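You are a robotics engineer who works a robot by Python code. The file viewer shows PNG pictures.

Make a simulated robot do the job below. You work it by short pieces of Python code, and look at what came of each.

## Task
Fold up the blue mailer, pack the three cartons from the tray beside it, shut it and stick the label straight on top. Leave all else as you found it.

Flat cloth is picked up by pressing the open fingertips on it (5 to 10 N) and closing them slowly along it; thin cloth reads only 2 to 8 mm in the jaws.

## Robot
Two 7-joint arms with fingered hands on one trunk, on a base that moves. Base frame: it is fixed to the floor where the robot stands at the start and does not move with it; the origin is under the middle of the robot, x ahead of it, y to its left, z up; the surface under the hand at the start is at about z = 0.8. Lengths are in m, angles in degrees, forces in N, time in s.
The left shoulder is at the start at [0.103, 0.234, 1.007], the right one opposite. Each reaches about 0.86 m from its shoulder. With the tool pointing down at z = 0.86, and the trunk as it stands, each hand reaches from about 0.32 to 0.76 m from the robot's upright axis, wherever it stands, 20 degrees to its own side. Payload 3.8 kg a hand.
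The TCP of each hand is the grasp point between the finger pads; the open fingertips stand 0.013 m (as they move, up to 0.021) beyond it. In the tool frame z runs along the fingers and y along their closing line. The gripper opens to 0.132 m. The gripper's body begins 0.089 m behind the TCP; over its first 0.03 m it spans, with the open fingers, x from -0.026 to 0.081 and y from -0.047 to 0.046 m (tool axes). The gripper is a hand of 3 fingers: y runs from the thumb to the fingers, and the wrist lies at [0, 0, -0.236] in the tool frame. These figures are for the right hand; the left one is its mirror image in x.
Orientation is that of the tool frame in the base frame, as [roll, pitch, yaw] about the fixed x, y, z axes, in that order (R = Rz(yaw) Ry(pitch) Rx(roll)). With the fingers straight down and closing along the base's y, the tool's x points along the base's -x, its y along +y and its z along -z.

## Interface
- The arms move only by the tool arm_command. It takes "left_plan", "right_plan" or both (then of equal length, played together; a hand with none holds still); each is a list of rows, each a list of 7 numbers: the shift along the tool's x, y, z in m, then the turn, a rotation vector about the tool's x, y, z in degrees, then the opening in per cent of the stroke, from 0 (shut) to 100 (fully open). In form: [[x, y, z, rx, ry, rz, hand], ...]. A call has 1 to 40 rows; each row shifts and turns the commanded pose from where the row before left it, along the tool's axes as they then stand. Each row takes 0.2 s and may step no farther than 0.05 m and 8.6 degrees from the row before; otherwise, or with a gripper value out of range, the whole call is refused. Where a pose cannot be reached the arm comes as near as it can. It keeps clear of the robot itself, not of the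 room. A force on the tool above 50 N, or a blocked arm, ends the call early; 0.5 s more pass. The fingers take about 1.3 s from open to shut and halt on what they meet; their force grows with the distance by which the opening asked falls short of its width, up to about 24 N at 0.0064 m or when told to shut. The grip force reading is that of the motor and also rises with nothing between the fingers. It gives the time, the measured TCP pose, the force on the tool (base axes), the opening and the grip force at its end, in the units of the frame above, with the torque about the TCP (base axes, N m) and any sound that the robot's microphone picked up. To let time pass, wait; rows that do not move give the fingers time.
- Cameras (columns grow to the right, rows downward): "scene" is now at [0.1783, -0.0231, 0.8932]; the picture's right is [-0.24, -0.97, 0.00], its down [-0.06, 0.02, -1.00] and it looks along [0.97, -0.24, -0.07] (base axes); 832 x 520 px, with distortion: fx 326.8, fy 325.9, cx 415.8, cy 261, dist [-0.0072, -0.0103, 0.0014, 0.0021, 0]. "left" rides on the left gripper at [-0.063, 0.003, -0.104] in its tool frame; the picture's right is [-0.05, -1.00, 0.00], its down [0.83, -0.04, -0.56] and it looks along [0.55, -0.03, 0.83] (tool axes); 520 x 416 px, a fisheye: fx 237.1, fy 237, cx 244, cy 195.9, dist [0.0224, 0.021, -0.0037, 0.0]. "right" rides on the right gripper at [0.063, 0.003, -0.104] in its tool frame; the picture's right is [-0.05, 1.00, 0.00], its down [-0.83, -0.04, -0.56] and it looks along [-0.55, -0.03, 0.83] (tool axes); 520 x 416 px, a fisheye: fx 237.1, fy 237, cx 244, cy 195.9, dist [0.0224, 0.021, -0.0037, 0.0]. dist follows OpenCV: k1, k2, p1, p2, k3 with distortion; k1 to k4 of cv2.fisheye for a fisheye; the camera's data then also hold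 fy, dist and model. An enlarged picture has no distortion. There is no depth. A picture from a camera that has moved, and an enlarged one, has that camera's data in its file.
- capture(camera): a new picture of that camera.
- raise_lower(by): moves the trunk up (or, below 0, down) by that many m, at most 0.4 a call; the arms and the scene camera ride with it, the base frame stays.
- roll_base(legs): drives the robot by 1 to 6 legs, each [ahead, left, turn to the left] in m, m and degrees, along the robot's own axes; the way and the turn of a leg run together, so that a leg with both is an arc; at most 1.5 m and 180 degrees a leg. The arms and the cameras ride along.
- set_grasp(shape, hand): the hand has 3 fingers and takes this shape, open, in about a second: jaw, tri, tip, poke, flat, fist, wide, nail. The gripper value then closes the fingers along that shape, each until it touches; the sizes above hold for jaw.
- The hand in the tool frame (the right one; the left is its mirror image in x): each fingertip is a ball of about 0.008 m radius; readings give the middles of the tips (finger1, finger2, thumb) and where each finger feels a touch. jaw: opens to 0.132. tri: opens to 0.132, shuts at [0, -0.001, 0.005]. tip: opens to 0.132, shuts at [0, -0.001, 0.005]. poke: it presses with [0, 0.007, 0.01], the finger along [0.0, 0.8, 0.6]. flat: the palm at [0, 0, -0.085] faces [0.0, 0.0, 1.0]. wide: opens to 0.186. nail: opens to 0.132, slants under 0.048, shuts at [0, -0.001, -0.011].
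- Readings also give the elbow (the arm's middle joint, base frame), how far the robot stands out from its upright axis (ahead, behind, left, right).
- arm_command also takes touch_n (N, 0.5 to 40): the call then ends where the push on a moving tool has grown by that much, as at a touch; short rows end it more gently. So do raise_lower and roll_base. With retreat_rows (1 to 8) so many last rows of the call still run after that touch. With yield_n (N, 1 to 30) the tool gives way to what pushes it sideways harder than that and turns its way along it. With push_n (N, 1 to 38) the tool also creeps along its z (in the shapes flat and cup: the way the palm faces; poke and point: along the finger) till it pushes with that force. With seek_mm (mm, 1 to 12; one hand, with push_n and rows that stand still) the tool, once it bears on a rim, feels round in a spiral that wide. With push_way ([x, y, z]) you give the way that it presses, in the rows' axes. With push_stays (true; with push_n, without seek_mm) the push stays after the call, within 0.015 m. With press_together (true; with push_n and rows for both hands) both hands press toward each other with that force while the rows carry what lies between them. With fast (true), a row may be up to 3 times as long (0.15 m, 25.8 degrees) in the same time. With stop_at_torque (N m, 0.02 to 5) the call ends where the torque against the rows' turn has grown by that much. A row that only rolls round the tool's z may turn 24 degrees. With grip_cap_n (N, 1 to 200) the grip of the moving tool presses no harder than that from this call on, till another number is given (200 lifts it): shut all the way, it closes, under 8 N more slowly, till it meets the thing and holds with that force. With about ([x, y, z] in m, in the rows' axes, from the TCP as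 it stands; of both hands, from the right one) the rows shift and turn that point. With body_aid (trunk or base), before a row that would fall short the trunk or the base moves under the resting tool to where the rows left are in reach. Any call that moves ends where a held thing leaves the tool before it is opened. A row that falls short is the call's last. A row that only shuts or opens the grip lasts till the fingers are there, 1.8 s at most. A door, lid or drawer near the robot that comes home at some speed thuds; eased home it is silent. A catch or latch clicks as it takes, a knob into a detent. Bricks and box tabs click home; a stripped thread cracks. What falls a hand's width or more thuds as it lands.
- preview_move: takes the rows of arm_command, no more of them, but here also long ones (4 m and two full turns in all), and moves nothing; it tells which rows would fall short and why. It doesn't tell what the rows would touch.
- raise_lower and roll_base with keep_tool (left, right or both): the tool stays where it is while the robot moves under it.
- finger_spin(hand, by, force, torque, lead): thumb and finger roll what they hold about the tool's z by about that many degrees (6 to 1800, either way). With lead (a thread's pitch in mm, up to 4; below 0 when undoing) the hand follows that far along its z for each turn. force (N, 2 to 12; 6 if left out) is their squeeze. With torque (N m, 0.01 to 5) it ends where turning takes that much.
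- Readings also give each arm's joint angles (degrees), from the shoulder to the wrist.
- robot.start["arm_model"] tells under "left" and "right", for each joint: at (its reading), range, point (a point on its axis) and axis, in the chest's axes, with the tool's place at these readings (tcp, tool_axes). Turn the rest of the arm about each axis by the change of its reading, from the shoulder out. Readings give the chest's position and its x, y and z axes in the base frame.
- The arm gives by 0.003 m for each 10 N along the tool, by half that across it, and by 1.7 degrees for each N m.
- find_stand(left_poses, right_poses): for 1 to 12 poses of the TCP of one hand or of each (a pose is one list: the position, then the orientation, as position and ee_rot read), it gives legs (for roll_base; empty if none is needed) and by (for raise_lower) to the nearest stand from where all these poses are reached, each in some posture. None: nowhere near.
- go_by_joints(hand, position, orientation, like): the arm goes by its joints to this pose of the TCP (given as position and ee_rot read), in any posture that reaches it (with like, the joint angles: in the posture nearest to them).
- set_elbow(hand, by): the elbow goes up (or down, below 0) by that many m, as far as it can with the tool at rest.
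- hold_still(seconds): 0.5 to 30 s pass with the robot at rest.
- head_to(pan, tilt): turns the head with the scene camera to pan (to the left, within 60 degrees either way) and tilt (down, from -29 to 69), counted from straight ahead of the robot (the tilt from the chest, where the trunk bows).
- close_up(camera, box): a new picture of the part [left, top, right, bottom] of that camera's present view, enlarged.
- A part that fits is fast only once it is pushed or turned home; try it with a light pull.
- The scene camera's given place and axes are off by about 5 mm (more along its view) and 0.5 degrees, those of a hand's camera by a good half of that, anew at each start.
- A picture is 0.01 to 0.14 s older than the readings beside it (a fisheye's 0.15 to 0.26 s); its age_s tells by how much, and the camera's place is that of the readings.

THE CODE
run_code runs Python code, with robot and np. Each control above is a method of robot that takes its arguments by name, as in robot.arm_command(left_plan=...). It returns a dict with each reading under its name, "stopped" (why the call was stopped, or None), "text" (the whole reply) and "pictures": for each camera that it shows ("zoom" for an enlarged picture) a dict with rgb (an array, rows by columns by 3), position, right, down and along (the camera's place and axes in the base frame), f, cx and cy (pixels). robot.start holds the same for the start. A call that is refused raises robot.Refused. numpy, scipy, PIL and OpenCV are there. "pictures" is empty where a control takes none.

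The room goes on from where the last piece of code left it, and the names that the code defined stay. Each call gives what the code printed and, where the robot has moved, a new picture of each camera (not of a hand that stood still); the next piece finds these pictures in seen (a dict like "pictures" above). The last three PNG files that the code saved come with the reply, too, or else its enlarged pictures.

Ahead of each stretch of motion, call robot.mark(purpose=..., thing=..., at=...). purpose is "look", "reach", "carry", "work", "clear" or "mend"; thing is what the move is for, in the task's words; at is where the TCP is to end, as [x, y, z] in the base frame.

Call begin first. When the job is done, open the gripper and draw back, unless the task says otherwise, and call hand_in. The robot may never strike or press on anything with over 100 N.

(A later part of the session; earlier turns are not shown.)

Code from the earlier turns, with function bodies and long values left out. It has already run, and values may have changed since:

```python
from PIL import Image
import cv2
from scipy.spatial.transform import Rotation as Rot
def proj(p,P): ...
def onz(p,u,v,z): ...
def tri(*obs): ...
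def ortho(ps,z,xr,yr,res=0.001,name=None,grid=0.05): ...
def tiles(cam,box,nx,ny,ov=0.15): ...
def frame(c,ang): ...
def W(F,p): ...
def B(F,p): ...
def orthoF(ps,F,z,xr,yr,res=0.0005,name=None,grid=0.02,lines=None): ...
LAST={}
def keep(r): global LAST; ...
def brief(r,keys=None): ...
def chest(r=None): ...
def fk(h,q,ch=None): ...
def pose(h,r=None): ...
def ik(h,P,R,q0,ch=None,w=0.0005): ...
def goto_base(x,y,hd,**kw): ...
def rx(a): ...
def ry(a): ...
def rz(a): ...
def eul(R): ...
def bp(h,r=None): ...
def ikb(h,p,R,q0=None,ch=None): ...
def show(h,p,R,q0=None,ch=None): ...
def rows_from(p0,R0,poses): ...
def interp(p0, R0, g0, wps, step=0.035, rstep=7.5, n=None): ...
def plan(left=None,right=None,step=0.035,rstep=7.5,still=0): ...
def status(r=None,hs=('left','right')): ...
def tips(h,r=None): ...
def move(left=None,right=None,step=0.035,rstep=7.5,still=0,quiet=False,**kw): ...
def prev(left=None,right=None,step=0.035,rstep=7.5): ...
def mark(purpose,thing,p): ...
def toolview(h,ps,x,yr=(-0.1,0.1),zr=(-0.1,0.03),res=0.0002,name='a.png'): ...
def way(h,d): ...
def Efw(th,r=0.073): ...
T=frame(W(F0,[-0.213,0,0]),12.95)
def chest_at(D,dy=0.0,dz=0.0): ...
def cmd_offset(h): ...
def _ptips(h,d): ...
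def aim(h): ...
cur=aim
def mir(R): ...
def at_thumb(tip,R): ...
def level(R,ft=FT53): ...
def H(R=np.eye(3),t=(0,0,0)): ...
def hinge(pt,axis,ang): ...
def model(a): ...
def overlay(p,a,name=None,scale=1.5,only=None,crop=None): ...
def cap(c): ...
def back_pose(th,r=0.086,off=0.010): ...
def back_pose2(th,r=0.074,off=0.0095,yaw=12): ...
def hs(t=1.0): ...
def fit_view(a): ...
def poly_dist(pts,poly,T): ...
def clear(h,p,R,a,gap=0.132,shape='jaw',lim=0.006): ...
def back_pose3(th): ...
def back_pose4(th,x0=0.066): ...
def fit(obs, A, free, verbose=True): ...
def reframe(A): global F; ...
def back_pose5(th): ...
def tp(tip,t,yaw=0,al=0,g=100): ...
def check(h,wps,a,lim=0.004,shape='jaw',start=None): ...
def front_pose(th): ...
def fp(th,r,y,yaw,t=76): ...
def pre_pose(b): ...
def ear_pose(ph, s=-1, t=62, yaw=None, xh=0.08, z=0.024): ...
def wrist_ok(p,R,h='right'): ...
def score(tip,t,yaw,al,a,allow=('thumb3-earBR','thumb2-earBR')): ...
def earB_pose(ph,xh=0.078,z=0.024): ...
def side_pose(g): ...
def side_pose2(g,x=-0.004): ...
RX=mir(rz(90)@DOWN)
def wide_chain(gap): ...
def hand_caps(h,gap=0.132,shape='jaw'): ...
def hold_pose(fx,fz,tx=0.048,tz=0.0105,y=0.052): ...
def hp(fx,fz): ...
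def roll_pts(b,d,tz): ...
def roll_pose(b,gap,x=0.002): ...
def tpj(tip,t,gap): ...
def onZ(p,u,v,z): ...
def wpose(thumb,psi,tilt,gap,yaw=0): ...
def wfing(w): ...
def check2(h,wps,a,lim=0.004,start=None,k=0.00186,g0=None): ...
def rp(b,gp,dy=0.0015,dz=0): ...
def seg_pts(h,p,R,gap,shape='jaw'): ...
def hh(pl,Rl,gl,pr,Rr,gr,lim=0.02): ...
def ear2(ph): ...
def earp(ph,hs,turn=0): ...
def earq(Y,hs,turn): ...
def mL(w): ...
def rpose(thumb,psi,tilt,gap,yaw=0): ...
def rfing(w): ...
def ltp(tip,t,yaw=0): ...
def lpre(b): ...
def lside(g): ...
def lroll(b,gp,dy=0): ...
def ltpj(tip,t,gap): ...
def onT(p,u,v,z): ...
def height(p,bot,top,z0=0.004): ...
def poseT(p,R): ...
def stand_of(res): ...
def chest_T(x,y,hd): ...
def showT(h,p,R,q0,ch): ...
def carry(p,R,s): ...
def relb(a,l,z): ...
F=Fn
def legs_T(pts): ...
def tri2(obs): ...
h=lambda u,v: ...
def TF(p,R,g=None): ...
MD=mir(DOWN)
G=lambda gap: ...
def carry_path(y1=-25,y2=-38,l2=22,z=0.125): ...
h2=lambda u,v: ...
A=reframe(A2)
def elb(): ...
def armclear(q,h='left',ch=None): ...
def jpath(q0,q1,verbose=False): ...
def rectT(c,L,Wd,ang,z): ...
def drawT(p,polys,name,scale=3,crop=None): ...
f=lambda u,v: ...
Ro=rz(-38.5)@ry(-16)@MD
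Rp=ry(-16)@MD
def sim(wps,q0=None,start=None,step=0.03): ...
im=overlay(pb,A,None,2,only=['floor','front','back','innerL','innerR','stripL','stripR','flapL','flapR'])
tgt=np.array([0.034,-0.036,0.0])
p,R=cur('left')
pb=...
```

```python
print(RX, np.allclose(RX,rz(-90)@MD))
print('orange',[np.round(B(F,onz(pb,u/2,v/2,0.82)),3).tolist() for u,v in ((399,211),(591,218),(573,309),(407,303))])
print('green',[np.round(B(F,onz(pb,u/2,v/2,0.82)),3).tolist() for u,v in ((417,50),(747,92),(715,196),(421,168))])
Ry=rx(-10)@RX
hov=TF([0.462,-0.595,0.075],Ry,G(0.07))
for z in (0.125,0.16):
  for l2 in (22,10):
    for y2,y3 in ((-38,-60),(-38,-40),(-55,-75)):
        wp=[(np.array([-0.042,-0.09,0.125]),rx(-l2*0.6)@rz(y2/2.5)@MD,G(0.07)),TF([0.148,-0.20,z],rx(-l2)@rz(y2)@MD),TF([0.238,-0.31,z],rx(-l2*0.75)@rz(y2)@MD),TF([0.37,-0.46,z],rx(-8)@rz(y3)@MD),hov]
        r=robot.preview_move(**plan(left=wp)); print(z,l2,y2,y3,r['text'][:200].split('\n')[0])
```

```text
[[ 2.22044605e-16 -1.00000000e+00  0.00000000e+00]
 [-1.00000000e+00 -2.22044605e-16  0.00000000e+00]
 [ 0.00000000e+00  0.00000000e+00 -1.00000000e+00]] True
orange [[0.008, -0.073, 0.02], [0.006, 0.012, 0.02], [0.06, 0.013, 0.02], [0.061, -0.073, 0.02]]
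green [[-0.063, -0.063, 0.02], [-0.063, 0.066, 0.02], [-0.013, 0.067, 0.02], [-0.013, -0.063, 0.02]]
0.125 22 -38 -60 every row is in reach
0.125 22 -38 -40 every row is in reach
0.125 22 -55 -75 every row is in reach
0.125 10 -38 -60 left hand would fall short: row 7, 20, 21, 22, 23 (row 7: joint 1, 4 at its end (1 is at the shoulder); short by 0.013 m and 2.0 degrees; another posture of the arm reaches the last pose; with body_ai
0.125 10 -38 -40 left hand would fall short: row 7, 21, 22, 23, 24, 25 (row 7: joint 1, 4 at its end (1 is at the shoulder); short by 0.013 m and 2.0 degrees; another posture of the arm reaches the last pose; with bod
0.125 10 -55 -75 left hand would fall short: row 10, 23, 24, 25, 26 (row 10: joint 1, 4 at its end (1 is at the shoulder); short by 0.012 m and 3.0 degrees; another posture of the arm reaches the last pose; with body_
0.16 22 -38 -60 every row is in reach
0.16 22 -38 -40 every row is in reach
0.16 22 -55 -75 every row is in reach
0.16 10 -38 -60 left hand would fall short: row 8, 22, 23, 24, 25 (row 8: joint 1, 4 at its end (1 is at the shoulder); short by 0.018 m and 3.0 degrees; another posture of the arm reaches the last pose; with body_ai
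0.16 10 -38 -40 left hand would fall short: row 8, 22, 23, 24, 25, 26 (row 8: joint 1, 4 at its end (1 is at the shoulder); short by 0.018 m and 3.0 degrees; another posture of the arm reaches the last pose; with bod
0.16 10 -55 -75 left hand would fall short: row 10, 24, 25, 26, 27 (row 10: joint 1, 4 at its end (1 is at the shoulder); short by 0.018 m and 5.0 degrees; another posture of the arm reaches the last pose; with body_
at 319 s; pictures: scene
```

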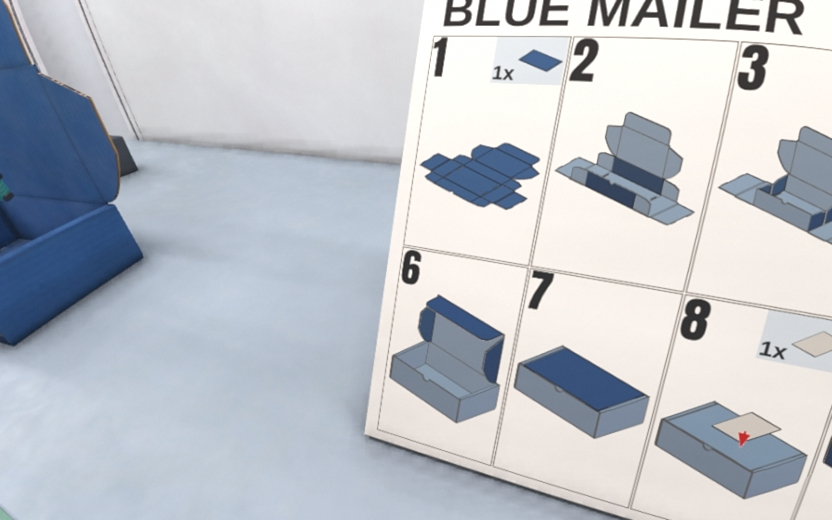

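```python
z,l2,y2,y3=0.15,22,-38,-60
wp=[(np.array([-0.042,-0.09,0.125]),rx(-l2*0.6)@rz(y2/2.5)@MD,G(0.07)),TF([0.148,-0.20,z],rx(-l2)@rz(y2)@MD),TF([0.238,-0.31,z],rx(-l2*0.75)@rz(y2)@MD),TF([0.37,-0.46,z],rx(-8)@rz(y3)@MD),hov]
grasp=TF([0.468,-0.6105,0.019],Ry)
r=robot.preview_move(**plan(left=wp+[grasp])); print(r['text'])
if 'every row is in reach' in r['text']:
    robot.mark(purpose='reach',thing='yellow carton',at=[float(v) for v in W(T,[0.468,-0.6105,0.019])])
    move(left=wp[:3]); elb()
    prev(left=wp[3:]+[grasp])
    sim(wp[3:])
```

```text
every row is in reach
left fingertips at the last pose, as now bent (base frame): [[0.893, -0.705, 0.812], [0.899, -0.728, 0.815], [1.0, -0.692, 0.815]]
t 321.7 stopped: None
  left p [  51.2 -343.4  151.1] z [-0.02 -0.28 -0.96] y [-0.68 -0.7   0.22] F [-0.2 -0.2 -0.3] T [-0.   -0.01 -0.05] gap 0.0701 grip 0.1 q [-22  76  36 137 -85  86 114]
   left joints allow a turn about the tool's z of : [280.0, -60.0]
elbow [0.073 0.001 0.326] lid corner [ 0.246 -0.063  0.283] dist 0.19
14 rows; every row is in reach
left fingertips at the last pose, as now bent (base frame): [[0.903, -0.703, 0.812], [0.908, -0.726, 0.816], [0.991, -0.695, 0.815]]
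0 [ 0.257 -0.331  0.15 ] [-14  83  26 134 -85  82 114] elbow [ 0.107 -0.012  0.348] clear 0.121 err 0.0000
1 [ 0.276 -0.353  0.15 ] [ -1  88  13 131 -84  80 114] elbow [ 0.14  -0.03   0.365] clear 0.115 err 0.0000
2 [ 0.294 -0.374  0.15 ] [ 15  85  -1 128 -87  84 113] elbow [ 0.17  -0.052  0.348] clear 0.092 err 0.0000
3 [ 0.313 -0.396  0.15 ] [ 27  80 -10 124 -90  90 112] elbow [ 0.197 -0.078  0.328] clear 0.067 err 0.0000
4 [ 0.332 -0.417  0.15 ] [ 36  75 -16 119 -93  94 110] elbow [ 0.22  -0.106  0.313] clear 0.058 err 0.0000
5 [ 0.351 -0.439  0.15 ] [ 44  71 -21 114 -95  97 107] elbow [ 0.239 -0.135  0.305] clear 0.075 err 0.0000
6 [ 0.37 -0.46  0.15] [ 50  66 -26 109 -98 100 103] elbow [ 0.256 -0.164  0.3  ] clear 0.100 err 0.0000
7 [ 0.385 -0.482  0.138] [  53   63  -29  104 -101   99   97] elbow [ 0.264 -0.186  0.292] clear 0.111 err 0.0000
8 [ 0.401 -0.505  0.125] [  55   59  -32   99 -103   98   90] elbow [ 0.272 -0.209  0.286] clear 0.120 err 0.0000
9 [ 0.416 -0.527  0.113] [  58   55  -35   93 -106   96   83] elbow [ 0.278 -0.233  0.282] clear 0.134 err 0.0000
10 [ 0.431 -0.55   0.1  ] [  61   51  -37   86 -107   94   76] elbow [ 0.282 -0.258  0.279] clear 0.152 err 0.0000
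11 [ 0.447 -0.572  0.088] [  64   47  -39   78 -109   92   68] elbow [ 0.286 -0.284  0.278] clear 0.174 err 0.0000
12 [ 0.462 -0.595  0.075] [  67   43  -41   70 -110   89   60] elbow [ 0.288 -0.313  0.279] clear 0.198 err 0.0000
at 322 s; pictures: scene, left
```

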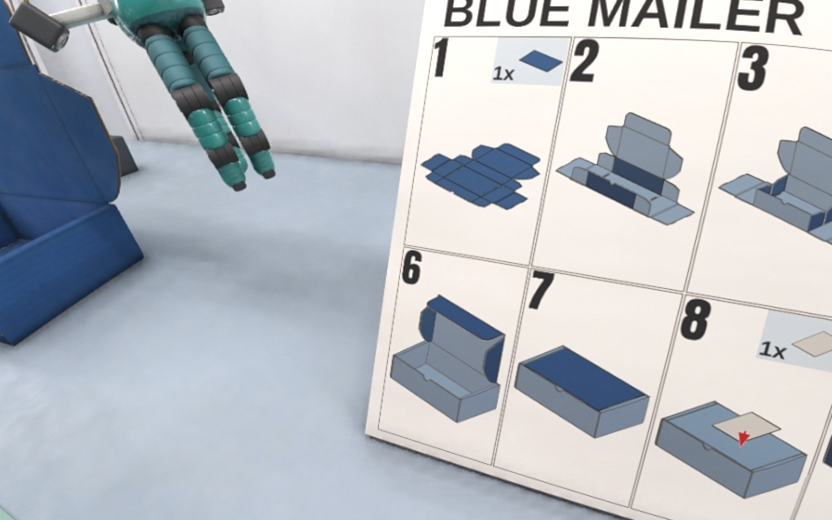

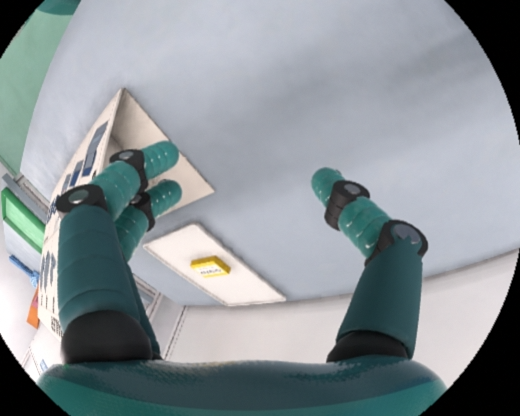

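```python
q=np.array(LAST['left_joint angles']); qn=q.copy(); PS=interp(*cur('left'),50,[(a,b,50) for a,b,_ in wp[3:]],0.03,7); QS=[]
for p,R,g in PS: 
    q,ep,er=ikb('left',p,R,q); QS.append(q)
for s,q0 in (('now',qn),('0',QS[0]),('1',QS[1])):
    for i in (2,3,4,6):
        for q1 in (90,115,140):
            qt,ep,er=ikb('left',PS[i][0],PS[i][1],[q1,95,-q1,120,-78,58,120])
            print(s,i,np.round(qt).astype(int),'err %.4f clear %.3f zmin %.3f'%(ep,*jpath(q0,qt)),np.round(armclear(qt)[2],3))
```

```text
now 2 [ 89 107 -91 131 -78  59 109] err 0.0000 clear 0.096 zmin 0.132 [ 0.169 -0.069  0.477]
now 2 [ 113  107 -117  130  -79   57  109] err 0.0000 clear 0.089 zmin 0.128 [ 0.169 -0.072  0.485]
now 2 [ 137  105 -143  129  -79   55  108] err 0.0000 clear 0.082 zmin 0.125 [ 0.169 -0.078  0.498]
now 3 [ 90 101 -90 126 -79  61 109] err 0.0000 clear 0.089 zmin 0.131 [ 0.195 -0.089  0.471]
now 3 [ 113  100 -116  126  -78   57  108] err 0.0000 clear 0.081 zmin 0.126 [ 0.195 -0.097  0.492]
now 3 [ 134   96 -141  125  -75   51  106] err 0.0000 clear 0.074 zmin 0.120 [ 0.195 -0.111  0.519]
now 4 [ 91  95 -89 121 -79  63 107] err 0.0000 clear 0.079 zmin 0.129 [ 0.219 -0.111  0.466]
now 4 [ 113   94 -115  121  -76   57  105] err 0.0000 clear 0.074 zmin 0.123 [ 0.218 -0.123  0.496]
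now 4 [ 131   90 -137  120  -72   50  103] err 0.0000 clear 0.066 zmin 0.116 [ 0.216 -0.142  0.529]
now 6 [ 94  84 -89 110 -79  67 102] err 0.0000 clear 0.064 zmin 0.123 [ 0.256 -0.161  0.458]
now 6 [ 111   83 -112  110  -73   59  100] err 0.0000 clear 0.060 zmin 0.117 [ 0.253 -0.177  0.498]
now 6 [ 125   79 -130  110  -67   51   96] err 0.0000 clear 0.057 zmin 0.108 [ 0.248 -0.198  0.533]
0 2 [ 89 107 -91 131 -78  59 109] err 0.0000 clear 0.108 zmin 0.134 [ 0.169 -0.069  0.477]
0 2 [ 113  107 -117  130  -79   57  109] err 0.0000 clear 0.103 zmin 0.131 [ 0.169 -0.072  0.485]
0 2 [ 137  105 -143  129  -79   55  108] err 0.0000 clear 0.098 zmin 0.128 [ 0.169 -0.078  0.498]
0 3 [ 90 101 -90 126 -79  61 109] err 0.0000 clear 0.101 zmin 0.133 [ 0.195 -0.089  0.471]
0 3 [ 113  100 -116  126  -78   57  108] err 0.0000 clear 0.097 zmin 0.128 [ 0.195 -0.097  0.492]
0 3 [ 134   96 -141  125  -75   51  106] err 0.0000 clear 0.089 zmin 0.122 [ 0.195 -0.111  0.519]
0 4 [ 91  95 -89 121 -79  63 107] err 0.0000 clear 0.094 zmin 0.131 [ 0.219 -0.111  0.466]
0 4 [ 113   94 -115  121  -76   57  105] err 0.0000 clear 0.089 zmin 0.126 [ 0.218 -0.123  0.496]
0 4 [ 131   90 -137  120  -72   50  103] err 0.0000 clear 0.082 zmin 0.118 [ 0.216 -0.142  0.529]
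0 6 [ 94  84 -89 110 -79  67 102] err 0.0000 clear 0.076 zmin 0.126 [ 0.256 -0.161  0.458]
0 6 [ 111   83 -112  110  -73   59  100] err 0.0000 clear 0.074 zmin 0.118 [ 0.253 -0.177  0.498]
0 6 [ 125   79 -130  110  -67   51   96] err 0.0000 clear 0.069 zmin 0.110 [ 0.248 -0.198  0.533]
1 2 [ 89 107 -91 131 -78  59 109] err 0.0000 clear 0.114 zmin 0.139 [ 0.169 -0.069  0.477]
1 2 [ 113  107 -117  130  -79   57  109] err 0.0000 clear 0.111 zmin 0.137 [ 0.169 -0.072  0.485]
1 2 [ 137  105 -143  129  -79   55  108] err 0.0000 clear 0.109 zmin 0.134 [ 0.169 -0.078  0.498]
1 3 [ 90 101 -90 126 -79  61 109] err 0.0000 clear 0.110 zmin 0.138 [ 0.195 -0.089  0.471]
1 3 [ 113  100 -116  126  -78   57  108] err 0.0000 clear 0.108 zmin 0.134 [ 0.195 -0.097  0.492]
1 3 [ 134   96 -141  125  -75   51  106] err 0.0000 clear 0.103 zmin 0.128 [ 0.195 -0.111  0.519]
1 4 [ 91  95 -89 121 -79  63 107] err 0.0000 clear 0.105 zmin 0.136 [ 0.219 -0.111  0.466]
1 4 [ 113   94 -115  121  -76   57  105] err 0.0000 clear 0.102 zmin 0.131 [ 0.218 -0.123  0.496]
1 4 [ 131   90 -137  120  -72   50  103] err 0.0000 clear 0.097 zmin 0.123 [ 0.216 -0.142  0.529]
1 6 [ 94  84 -89 110 -79  67 102] err 0.0000 clear 0.089 zmin 0.130 [ 0.256 -0.161  0.458]
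1 6 [ 111   83 -112  110  -73   59  100] err 0.0000 clear 0.088 zmin 0.123 [ 0.253 -0.177  0.498]
1 6 [ 125   79 -130  110  -67   51   96] err 0.0000 clear 0.084 zmin 0.114 [ 0.248 -0.198  0.533]
at 322 s; pictures: none, as the robot has not moved
```

```python
def sim2(wps,q0=None):
    q=np.array(LAST['left_joint angles']) if q0 is None else q0; out=[]
    for i,(p,R,g) in enumerate(interp(*cur('left'),50,[(a,b,50) for a,b,_ in wps],0.02,5)):
        q,ep,er=ikb('left',p,R,q); d,P,E,z=armclear(q); out.append((d,ep,E,q))
    k=int(np.argmin([o[0] for o in out])); return 'min clear %.3f at elbow %s; max err %.4f; end q %s'%(out[k][0],np.round(out[k][2],3),max(o[1] for o in out),np.round(out[-1][3]).astype(int))
for z2 in (0.18,0.20,0.22,0.25):
    for l in (16,5):
        w2=[TF([0.295,-0.375,z2],rx(-l)@rz(-45)@MD),TF([0.37,-0.46,z2],rx(-6)@rz(-60)@MD),hov]
        r=robot.preview_move(**plan(left=w2+[grasp]))
        print(z2,l,sim2(w2),'|',r['text'][:90].split('\n')[0])
```

```text
0.18 16 min clear 0.074 at elbow [ 0.223 -0.104  0.341]; max err 0.0000; end q [  67   44  -43   70 -108   88   60] | every row is in reach
0.18 5 min clear 0.078 at elbow [ 0.226 -0.106  0.345]; max err 0.0000; end q [  67   44  -43   70 -109   88   60] | every row is in reach
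0.2 16 min clear 0.086 at elbow [ 0.226 -0.104  0.357]; max err 0.0000; end q [  68   45  -45   70 -107   88   60] | every row is in reach
0.2 5 min clear 0.128 at elbow [ 0.095 -0.007  0.346]; max err 0.0851; end q [-65 146  55  95 -64  31  62] | every row is in reach
0.22 16 min clear 0.127 at elbow [ 0.089 -0.005  0.338]; max err 0.0851; end q [-65 146  55  95 -64  31  62] | every row is in reach
0.22 5 min clear 0.129 at elbow [ 0.096 -0.007  0.348]; max err 0.0851; end q [-65 146  55  95 -64  31  62] | every row is in reach
0.25 16 min clear 0.128 at elbow [ 0.087 -0.004  0.338]; max err 0.0851; end q [-65 146  55  95 -64  31  62] | every row is in reach
0.25 5 min clear 0.130 at elbow [ 0.093 -0.006  0.345]; max err 0.0851; end q [-65 146  55  95 -64  31  62] | every row is in reach
at 322 s; pictures: scene
```

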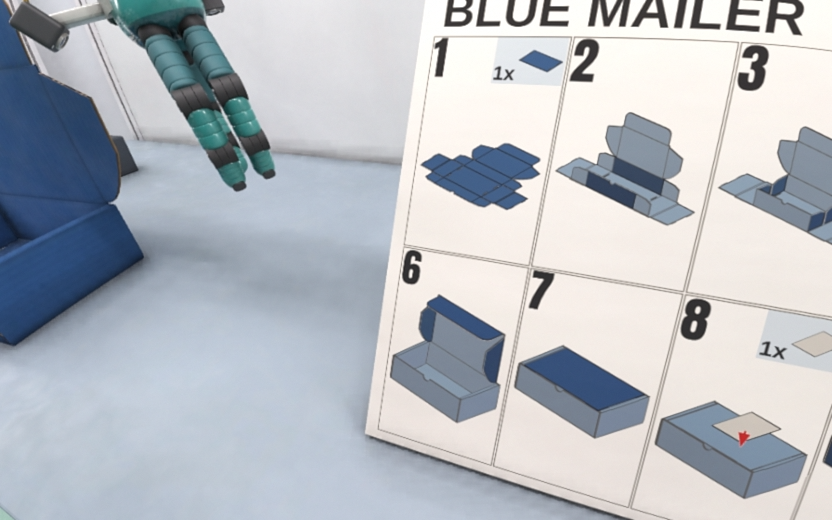

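```python
z2=0.23
w2=[TF([0.290,-0.37,z2],rx(-10)@rz(-45)@MD),TF([0.37,-0.46,z2],rx(-6)@rz(-60)@MD),hov]
move(left=w2[:1],quiet=True); elb(); print(LAST['left_joint angles'],armclear(np.array(LAST['left_joint angles']))[0])
print(sim2(w2[1:])); r=robot.preview_move(**plan(left=w2[1:]+[grasp])); print(r['text'])
```

```text
elbow [ 0.146 -0.073  0.511] lid corner [ 0.246 -0.063  0.283] dist 0.249
[-0.6, 115.3, 14.6, 125.2, -63.2, 69.6, 110.3] 0.23387569319949017
min clear 0.263 at elbow [ 0.151 -0.098  0.542]; max err 0.0852; end q [-65 146  55  95 -64  31  62]
left hand would fall short: row 7, 8, 9, 10, 11, 12, 13 (row 7: joint 1, 2 at its end (1 is at the shoulder); short by 0.019 m and 3.0 degrees; another posture of the arm reaches the last pose; with body_aid the robot looks for a place from which the rows are in reach)
left fingertips at the last pose, as now bent (base frame): [[0.903, -0.703, 0.812], [0.909, -0.726, 0.816], [0.991, -0.694, 0.815]]
at 323 s; pictures: scene, left
```

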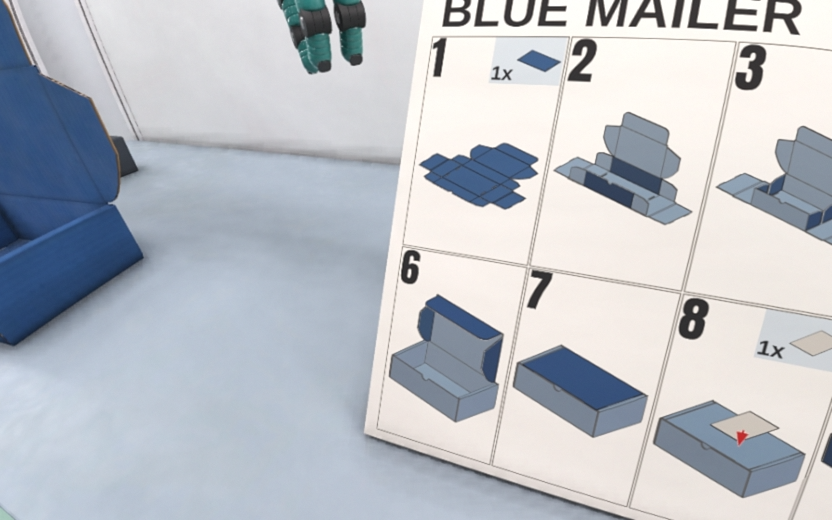

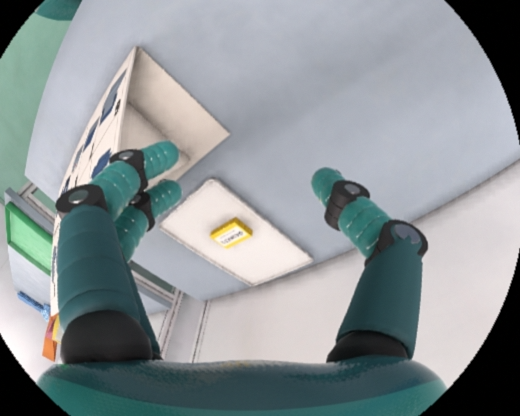

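```python
q0=np.array(LAST['left_joint angles'])
p,R,_=TF([0.385,-0.482,0.17],rx(-7)@rz(-64)@MD)
qt,ep,er=ikb('left',p,R,[100,78,-100,108,-78,60,100]); m,zmin=jpath(q0,qt); print(np.round(qt),ep,m,zmin)
if m>0.125 and zmin>0.12 and ep<0.001:
    r=keep(robot.go_by_joints(hand='left',position=[float(v) for v in W(F,p)],orientation=[float(v) for v in Rot.from_matrix(F['R']@R).as_euler('xyz',degrees=True)],like=[float(v) for v in qt]))
    status(r,['left']); elb()
    r=robot.preview_move(**plan(left=[hov,grasp])); print(r['text'])
    if 'every row is in reach' in r['text']:
        move(left=[hov],still=2); p_near=cap('left')
        drawT(p_near,[rectT((0.468,-0.6105),0.05,0.0745,0,0.021)],'o1.png',3,(80,30,420,330))
else: jpath(q0,qt,True)
```

```text
[104.  80. -98. 105. -74.  67.  97.] 6.067339492766952e-08 0.14685032251215796 0.16358719714676773
t 327.1 stopped: None
  left p [ 185.7 -527.2  169.2] z [-0.01 -0.12 -0.99] y [-0.93 -0.36  0.05] F [-1.   0.   0.1] T [0.02 0.   0.06] gap 0.0702 grip 0.0 q [102  80 -95 105 -75  69  97]
elbow [ 0.265 -0.185  0.475] lid corner [ 0.246 -0.063  0.283] dist 0.228
every row is in reach
left fingertips at the last pose, as now bent (base frame): [[0.903, -0.703, 0.812], [0.908, -0.726, 0.816], [0.991, -0.695, 0.815]]
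t 328.7 stopped: None
  left p [ 253.8 -645.6   74.5] z [-0.02 -0.17 -0.98] y [-1.    0.09 -0.  ] F [-1.   0.3 -0.7] T [-0.   -0.04  0.03] gap 0.0702 grip 0.1 q [ 91  53 -91  70 -75  63  60]
   left_mean force : [0.28, -0.02, -0.03]
   right_mean force : [-0.23, -0.15, 0.08]
   left joints allow a turn about the tool's z of : [230.0, -130.0]
at 329 s; pictures: scene, left, o1.png
```

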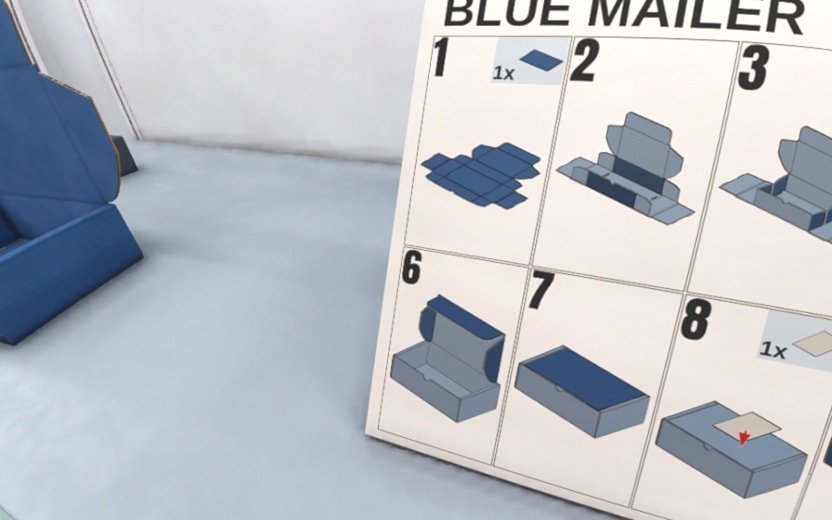

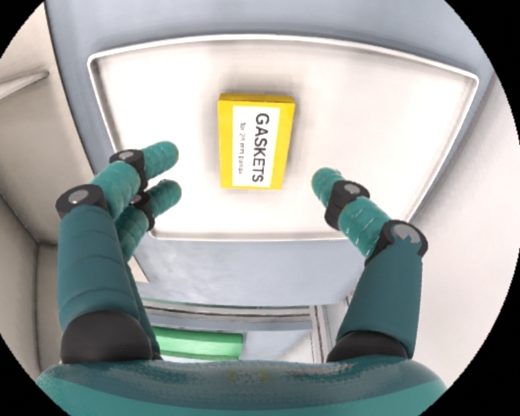

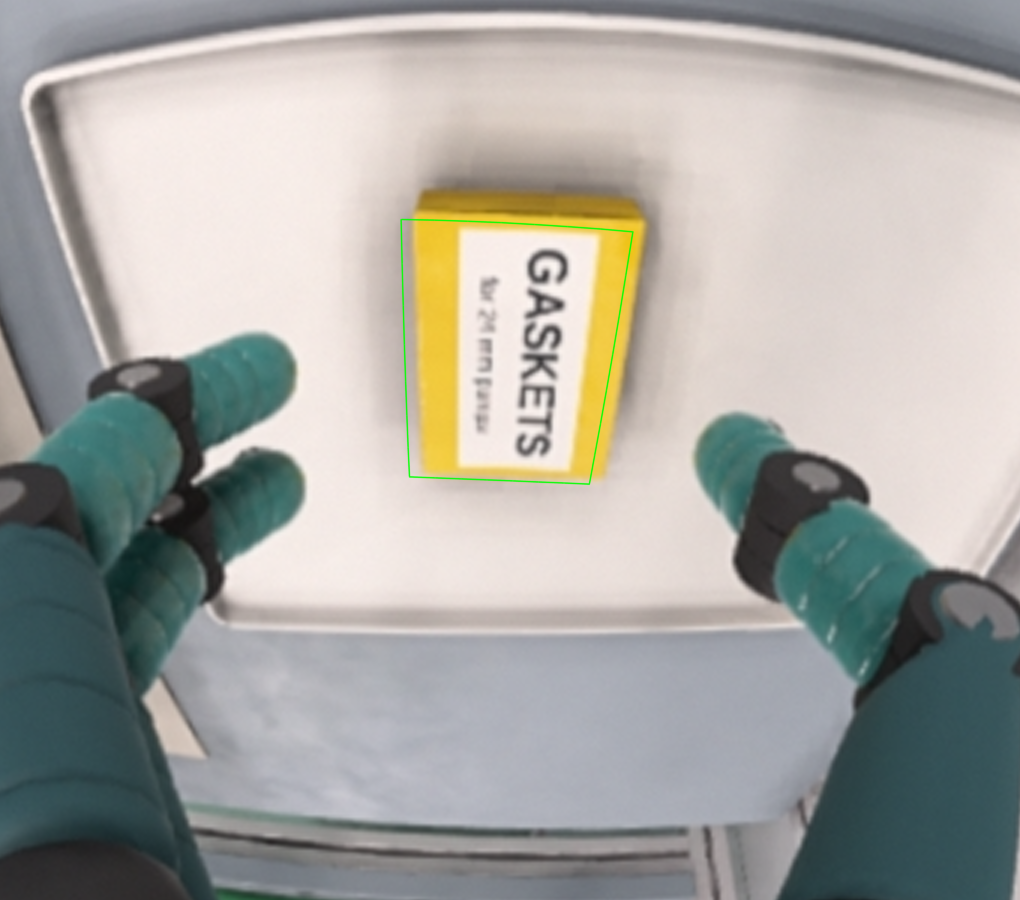

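```python
C=np.array([onT(p_near,*f(u,v),0.021) for u,v in ((413,212),(646,221),(604,477),(421,472))]); print(C,C.mean(0))
yc=C.mean(0); yc[2]=0
ang=np.degrees(np.arctan2(*( (C[0]-C[3]+C[1]-C[2])[[1,0]])))-90; print(ang)
Ry=rz(ang)@rx(-13)@RX
yc=yc+[0.002,0.001,0]
move(left=[TF(yc+[0,0.003,0.036],Ro*0+Ry,G(0.068))],step=0.025,quiet=True)
move(left=[TF(yc+[0,0,0.018],Ry,G(0.068))],step=0.004,touch_n=2.0)
p,R=cur('left')
if bp('left')[0][2]<0.023:
    move(left=[(p+[0,0,0.0003],R,G(0.038))],still=4,grip_cap_n=10)
    print(np.round(B(T,W(F,tips('left'))),4))
```

```text
[[ 0.446 -0.572  0.021]
 [ 0.496 -0.571  0.021]
 [ 0.497 -0.645  0.021]
 [ 0.446 -0.646  0.021]] [ 0.47125 -0.6085   0.021  ]
0.3871277541509528
t 331.3 stopped: stopped in row 5 (left hand): the force on the tool changed by as much as was asked; the commanded pose now lies on the row's line, as far along as the tool got
  left p [ 262.3 -657.7   22. ] z [-0.02 -0.22 -0.98] y [-1.    0.08  0.01] F [-0.6 -0.3 -0.6] T [0.01 0.02 0.  ] gap 0.0685 grip 0.1 q [ 85  48 -90  62 -75  58  56]
   left joints allow a turn about the tool's z of : [230.0, -120.0]
   stopped in row 5 (left hand) : the force on the tool changed by as much as was asked; the commanded pose now lies on the row's line, as far along as the tool got
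t 333.0 stopped: None
  left p [ 262.4 -657.6   21.9] z [-0.02 -0.22 -0.98] y [-1.    0.08  0.  ] F [-0.1  0.3  0.5] T [ 0.04 -0.02  0.01] gap 0.046 grip 9.7 q [ 85  48 -90  62 -75  58  56]
   left_mean force : [-0.11, 0.09, 0.14]
   left_touch : [[-0.0121, 0.0255, 0.0046], [0.0116, 0.0252, 0.0054], [0.0012, -0.0253, 0.0039]]
   right_mean force : [-0.11, 0.04, -0.06]
   left joints allow a turn about the tool's z of : [230.0, -120.0]
[[ 0.4421 -0.5951  0.0146]
 [ 0.4424 -0.6188  0.02  ]
 [ 0.5045 -0.6063  0.0183]]
at 333 s; pictures: scene, left
```

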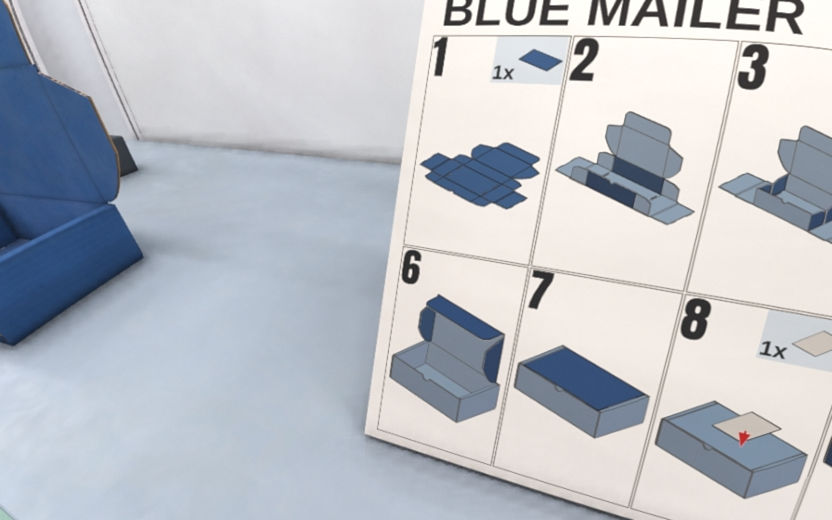

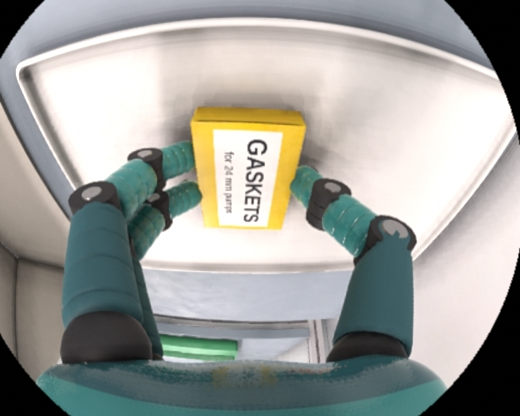

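```python
for Y in (0.052,0.056,0.060):
    for tilt in (0,5,8):
        R=rx(tilt)@ry(-13)@MD
        print(Y,tilt,np.round(R[:,2],2),{k:v for k,v in clear('left',[0.031,Y,0.024],R,A,0.048,'jaw',0.008).items() if 'floor' not in k and 'table' not in k},{k:v for k,v in clear('left',[0.031,Y,0.024],R,A,0.058,'jaw',0.008).items() if 'floor' not in k and 'table' not in k})
Rp=rx(5)@ry(-13)@MD
mark('carry','yellow carton',[0.031,0.056,0.022])
p,R=cur('left')
w1=[(p+[0,0,0.015],R,None),TF([0.452,-0.585,0.075],rz(8)@Ry),TF([0.36,-0.47,0.15],rx(-7)@rz(-55)@MD)]
cp=carry_path(z=0.135)
w2=cp[1:]+[(np.array([0.002,0.045,0.125]),Rp,None)]
r=robot.preview_move(**plan(left=w1+w2,step=0.04)); print(r['text'])
if 'every row is in reach' in r['text']:
    move(left=w1[:1],step=0.015,quiet=True) if False else None
    move(left=w1,step=0.035); elb(); print(sim2(w2[:1]))
```

```text
0.052 0 [ 0.22  0.   -0.97] {'thumb1-earBL': 1, 'thumb1-sideL': 3, 'thumb1-stripL': 5, 'thumb1-innerL': -3, 'thumb2-earBL': 1, 'thumb2-sideL': 4, 'thumb2-innerL': -3} {'thumb1-earBL': -2, 'thumb1-sideL': 1, 'thumb1-stripL': 2, 'thumb1-innerL': -6, 'thumb2-earBL': -1, 'thumb2-sideL': 1, 'thumb2-stripL': 8, 'thumb2-innerL': -6, 'thumb3-innerL': 7}
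0.052 5 [ 0.22  0.08 -0.97] {'thumb1-earBL': 4, 'thumb1-sideL': 7, 'thumb1-stripL': 6, 'thumb1-innerL': 0, 'thumb2-earBL': 5, 'thumb2-sideL': 7, 'thumb2-stripL': 8, 'thumb2-innerL': 0} {'thumb1-earBL': 2, 'thumb1-sideL': 4, 'thumb1-stripL': 3, 'thumb1-innerL': -3, 'thumb2-earBL': 2, 'thumb2-sideL': 5, 'thumb2-stripL': 5, 'thumb2-innerL': -2}
0.052 8 [ 0.22  0.14 -0.96] {'thumb1-earBL': 6, 'thumb1-stripL': 7, 'thumb1-innerL': 2, 'thumb2-earBL': 7, 'thumb2-stripL': 7, 'thumb2-innerL': 3} {'thumb1-earBL': 4, 'thumb1-sideL': 6, 'thumb1-stripL': 4, 'thumb1-innerL': 0, 'thumb2-earBL': 4, 'thumb2-sideL': 7, 'thumb2-stripL': 4, 'thumb2-innerL': 0}
0.056 0 [ 0.22  0.   -0.97] {'thumb1-earBL': -3, 'thumb1-sideL': -1, 'thumb1-stripL': 1, 'thumb1-innerL': -7, 'thumb2-earBL': -3, 'thumb2-sideL': 0, 'thumb2-innerL': -7} {'thumb1-earBL': -6, 'thumb1-sideL': -3, 'thumb1-stripL': -1, 'thumb1-innerL': -9, 'thumb2-earBL': -5, 'thumb2-sideL': -3, 'thumb2-stripL': 7, 'thumb2-innerL': -8, 'thumb3-earBL': 8, 'thumb3-innerL': 3}
0.056 5 [ 0.22  0.08 -0.97] {'thumb1-earBL': 0, 'thumb1-sideL': 3, 'thumb1-stripL': 3, 'thumb1-innerL': -4, 'thumb2-earBL': 1, 'thumb2-sideL': 3, 'thumb2-stripL': 6, 'thumb2-innerL': -4} {'thumb1-earBL': -2, 'thumb1-sideL': 0, 'thumb1-stripL': 0, 'thumb1-innerL': -7, 'thumb2-earBL': -2, 'thumb2-sideL': 1, 'thumb2-stripL': 3, 'thumb2-innerL': -6, 'thumb3-innerL': 5}
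0.056 8 [ 0.22  0.14 -0.96] {'thumb1-earBL': 2, 'thumb1-sideL': 5, 'thumb1-stripL': 4, 'thumb1-innerL': -2, 'thumb2-earBL': 3, 'thumb2-sideL': 5, 'thumb2-stripL': 5, 'thumb2-innerL': -1} {'thumb1-earBL': 0, 'thumb1-sideL': 2, 'thumb1-stripL': 1, 'thumb1-innerL': -4, 'thumb2-earBL': 0, 'thumb2-sideL': 3, 'thumb2-stripL': 2, 'thumb2-innerL': -4, 'thumb3-innerL': 6}
0.06 0 [ 0.22  0.   -0.97] {'thumb1-earBL': -7, 'thumb1-sideL': -5, 'thumb1-stripL': -2, 'thumb1-innerL': -9, 'thumb2-earBL': -7, 'thumb2-sideL': -4, 'thumb2-innerL': -8, 'thumb3-innerL': 4} {'thumb1-earBL': -9, 'thumb1-sideL': -7, 'thumb1-stripL': -4, 'thumb1-innerL': -9, 'thumb2-earBL': -8, 'thumb2-sideL': -7, 'thumb2-stripL': 6, 'thumb2-innerL': -8, 'thumb3-earBL': 4, 'thumb3-sideL': 6, 'thumb3-innerL': -1}
0.06 5 [ 0.22  0.08 -0.97] {'thumb1-earBL': -4, 'thumb1-sideL': -1, 'thumb1-stripL': -1, 'thumb1-innerL': -8, 'thumb2-earBL': -3, 'thumb2-sideL': -1, 'thumb2-stripL': 4, 'thumb2-innerL': -8, 'thumb3-innerL': 6} {'thumb1-earBL': -6, 'thumb1-sideL': -4, 'thumb1-stripL': -3, 'thumb1-innerL': -9, 'thumb2-earBL': -6, 'thumb2-sideL': -3, 'thumb2-stripL': 2, 'thumb2-innerL': -8, 'thumb3-earBL': 5, 'thumb3-sideL': 8, 'thumb3-innerL': 1}
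0.06 8 [ 0.22  0.14 -0.96] {'thumb1-earBL': -2, 'thumb1-sideL': 1, 'thumb1-stripL': 0, 'thumb1-innerL': -6, 'thumb2-earBL': -1, 'thumb2-sideL': 1, 'thumb2-stripL': 2, 'thumb2-innerL': -5, 'thumb3-innerL': 7} {'thumb1-earBL': -4, 'thumb1-sideL': -2, 'thumb1-stripL': -2, 'thumb1-innerL': -8, 'thumb2-earBL': -4, 'thumb2-sideL': -1, 'thumb2-stripL': 0, 'thumb2-innerL': -8, 'thumb3-earBL': 6, 'thumb3-innerL': 2}
every row is in reach
left fingertips at the last pose, as now bent (base frame): [[0.488, -0.14, 0.915], [0.511, -0.133, 0.92], [0.48, -0.078, 0.924]]
t 335.2 stopped: None
  left p [ 162.3 -513.9  148.7] z [-0.01 -0.12 -0.99] y [-0.86 -0.5   0.07] F [ 0.4 -0.3 -0.5] T [-0.01  0.01  0.04] gap 0.046 grip 10.2 q [100  83 -95 112 -78  66 110]
   left_touch : [[-0.0124, 0.0243, 0.0048], [0.0112, 0.0255, 0.0055], [0.0011, -0.0251, 0.004]]
   left joints allow a turn about the tool's z of : [280.0, -60.0]
elbow [ 0.262 -0.172  0.468] lid corner [ 0.246 -0.063  0.283] dist 0.215
min clear 0.172 at elbow [ 0.075 -0.024  0.484]; max err 0.0000; end q [  92  126 -103  140  -79   52  106]
at 335 s; pictures: scene, left
```

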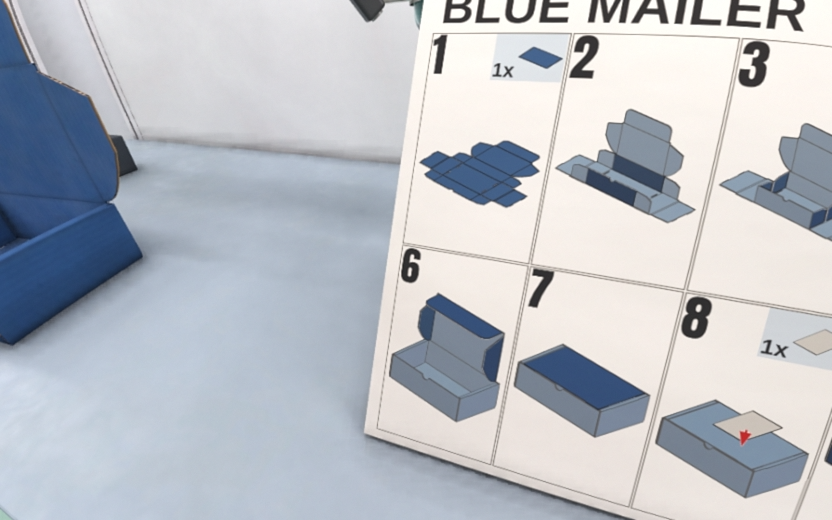

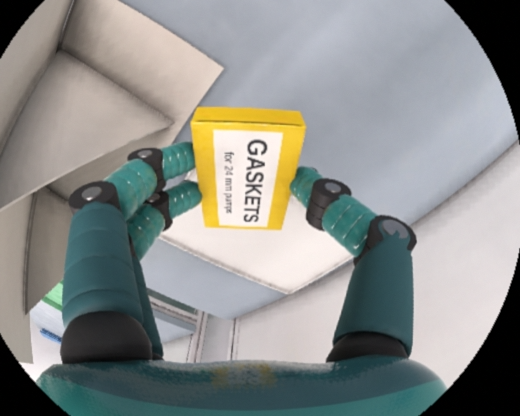

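```python
Rp=rx(9)@ry(-13)@MD
w2=cp[1:]+[(np.array([0.004,0.035,0.125]),Rp,None)]
r=robot.preview_move(**plan(left=w2+[(np.array([0.031,0.052,0.022]),Rp,None)])); print(r['text'])
if 'every row is in reach' in r['text']:
    move(left=w2,step=0.035,still=3); elb()
    pb=cap('left'); overlay(pb,A,'o1.png',2,only=['floor','front','back','innerL','innerR','stripL','stripR','flapL','flapR'])
```

```text
every row is in reach
left fingertips at the last pose, as now bent (base frame): [[0.512, -0.124, 0.811], [0.535, -0.118, 0.816], [0.505, -0.063, 0.824]]
t 341.5 stopped: None
  left p [  2.8  34.7 125.7] z [ 0.22  0.15 -0.96] y [-0.   -0.99 -0.16] F [ 0.1  0.2 -0.5] T [-0.03 -0.01  0.03] gap 0.046 grip 9.7 q [ -53   37   70  121 -112   91   90]
   left_mean force : [0.28, 0.23, -0.3]
   left_touch : [[-0.0126, 0.0245, 0.0052], [0.0112, 0.0251, 0.0053], [-0.0004, -0.0249, 0.0037]]
   right_mean force : [0.17, -0.18, -0.28]
   left joints allow a turn about the tool's z of : [260.0, -90.0]
elbow [-0.185 -0.016  0.287] lid corner [ 0.246 -0.063  0.283] dist 0.433
at 342 s; pictures: scene, left, o1.png
```

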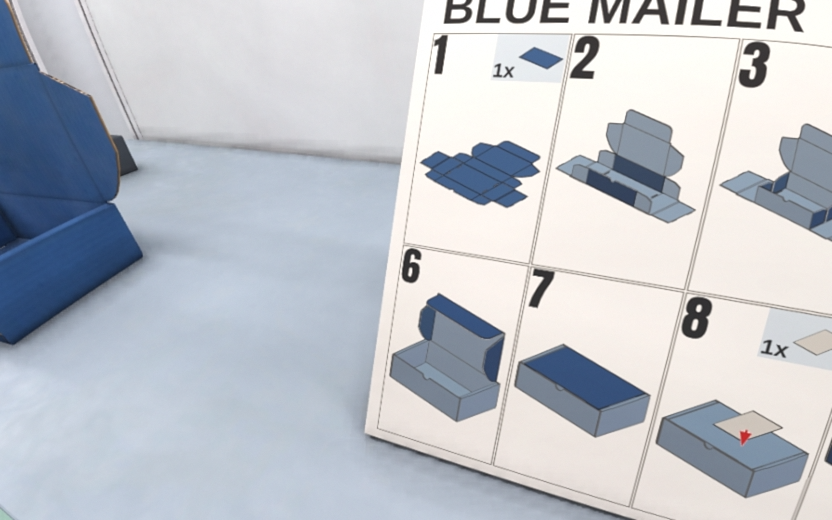

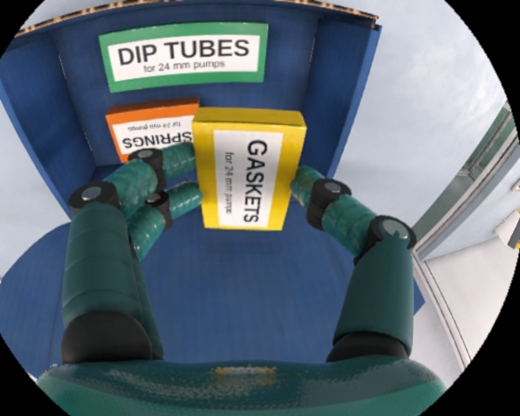

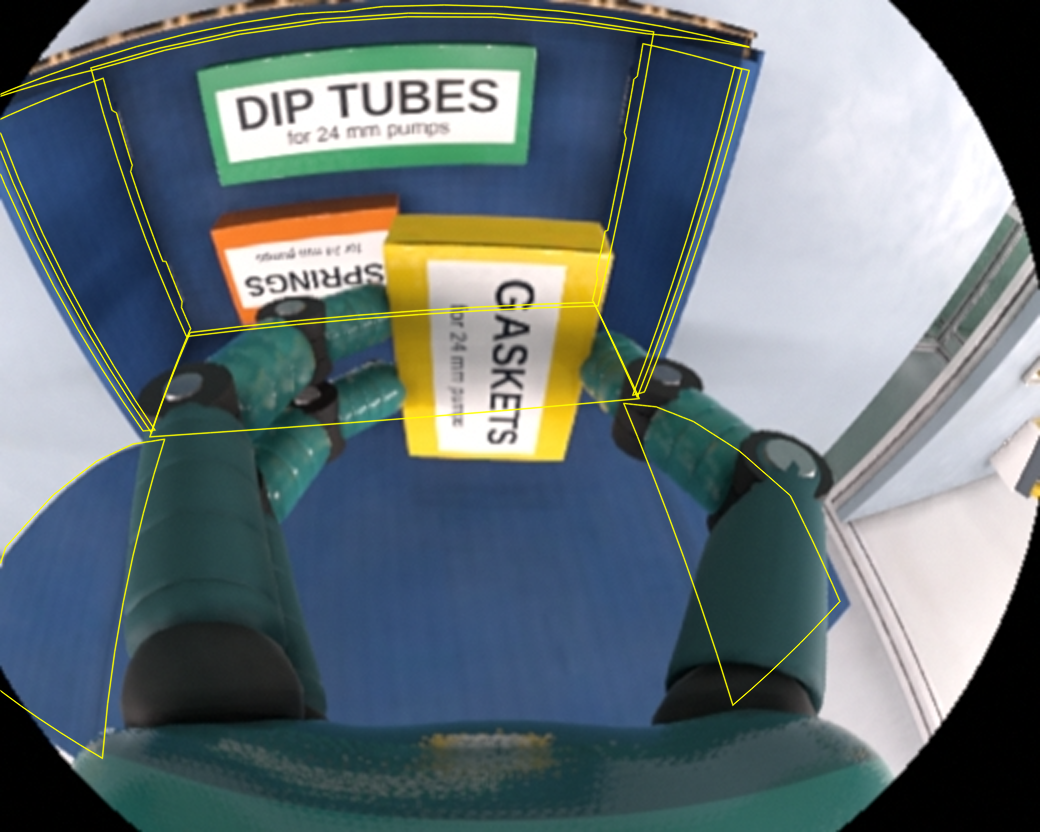

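```python
w=[(np.array([0.026,0.046,0.075]),Rp,None),(np.array([0.030,0.0525,0.037]),Rp,None)]
check2('left',[(a,b,26) for a,b,_ in w],A,0.004,g0=26)
move(left=w,step=0.022,quiet=True)
move(left=[(np.array([0.030,0.053,0.020]),Rp,None)],step=0.004,touch_n=2.0)
```

```text
8 [0.03  0.052 0.037] {'thumb1-stripL': 4, 'thumb1-innerL': 2, 'thumb2-innerL': 3}
t 344.3 stopped: stopped in row 4 (left hand): the force on the tool changed by as much as was asked; the commanded pose now lies on the row's line, as far along as the tool got
  left p [28.9 52.6 31.8] z [ 0.22  0.15 -0.96] y [-0.01 -0.99 -0.16] F [ 0.2 -0.4 -0.4] T [ 0.02  0.03 -0.04] gap 0.0459 grip 9.6 q [ -46   36   57  110 -122   82   86]
   left_touch : [[-0.0109, 0.0257, 0.0044], [0.0102, 0.0239, 0.0052], [0.0002, -0.0254, 0.0037]]
   left joints allow a turn about the tool's z of : [270.0, -120.0]
   stopped in row 4 (left hand) : the force on the tool changed by as much as was asked; the commanded pose now lies on the row's line, as far along as the tool got
at 344 s; pictures: scene, left
```

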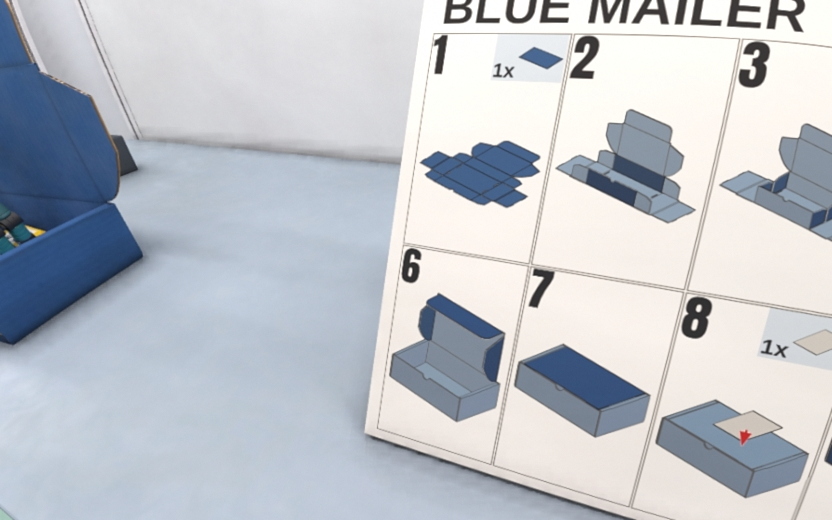

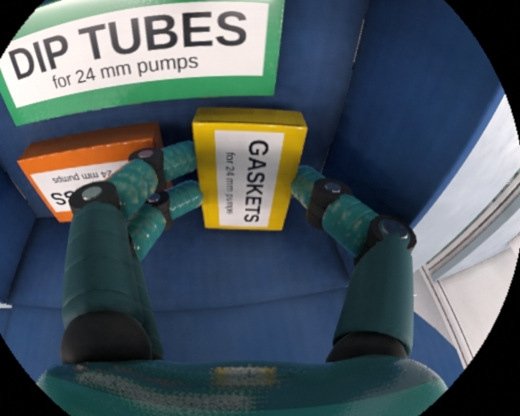

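```python
p,R=bp('left')
for n,a_,b_,rad in hand_caps('left',0.048,'jaw'):
    print(n,np.round(p+R@a_,3),np.round(p+R@b_,3),rad)
pb=cap('left')
im=overlay(pb,A,None,2,only=['floor','innerL','stripL','back'])
for poly,col in ((np.array([[0.007,-0.073,0.02],[0.061,-0.073,0.02],[0.061,0.013,0.02],[0.007,0.013,0.02]]),(0,255,0)),(np.array([[-0.063,-0.063,0.02],[-0.013,-0.063,0.02],[-0.013,0.067,0.02],[-0.063,0.067,0.02]]),(255,0,0))):
    q=np.vstack([np.linspace(poly[i],poly[(i+1)%4],8) for i in range(4)]); uv=proj(pb,W(F,q))
    cv2.polylines(im,[np.round(((uv+0.5)*2-0.5)*8).astype(np.int32)],False,col,1,cv2.LINE_AA,3)
Image.fromarray(im).save('o1.png')
```

```text
fing1 [-0.003  0.01   0.109] [ 0.009 -0.006  0.056] 0.009
fing2 [ 0.009 -0.006  0.056] [0.014 0.012 0.038] 0.0085
fing3 [0.014 0.012 0.038] [0.018 0.022 0.02 ] 0.008
fing1 [0.021 0.009 0.114] [ 0.032 -0.007  0.061] 0.009
fing2 [ 0.032 -0.007  0.061] [0.037 0.011 0.043] 0.0085
fing3 [0.037 0.011 0.043] [0.041 0.021 0.025] 0.008
thumb1 [0.01  0.069 0.121] [0.021 0.101 0.076] 0.009
thumb2 [0.021 0.101 0.076] [0.026 0.089 0.053] 0.0085
thumb3 [0.026 0.089 0.053] [0.03  0.085 0.033] 0.008
palm [0.004 0.055 0.143] [0.004 0.016 0.137] 0.028
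wrist [-0.004  0.03   0.176] [-0.023  0.017  0.259] 0.04
cam [-0.025  0.037  0.133] [-0.06   0.036  0.119] 0.016
at 344 s; pictures: o1.png
```

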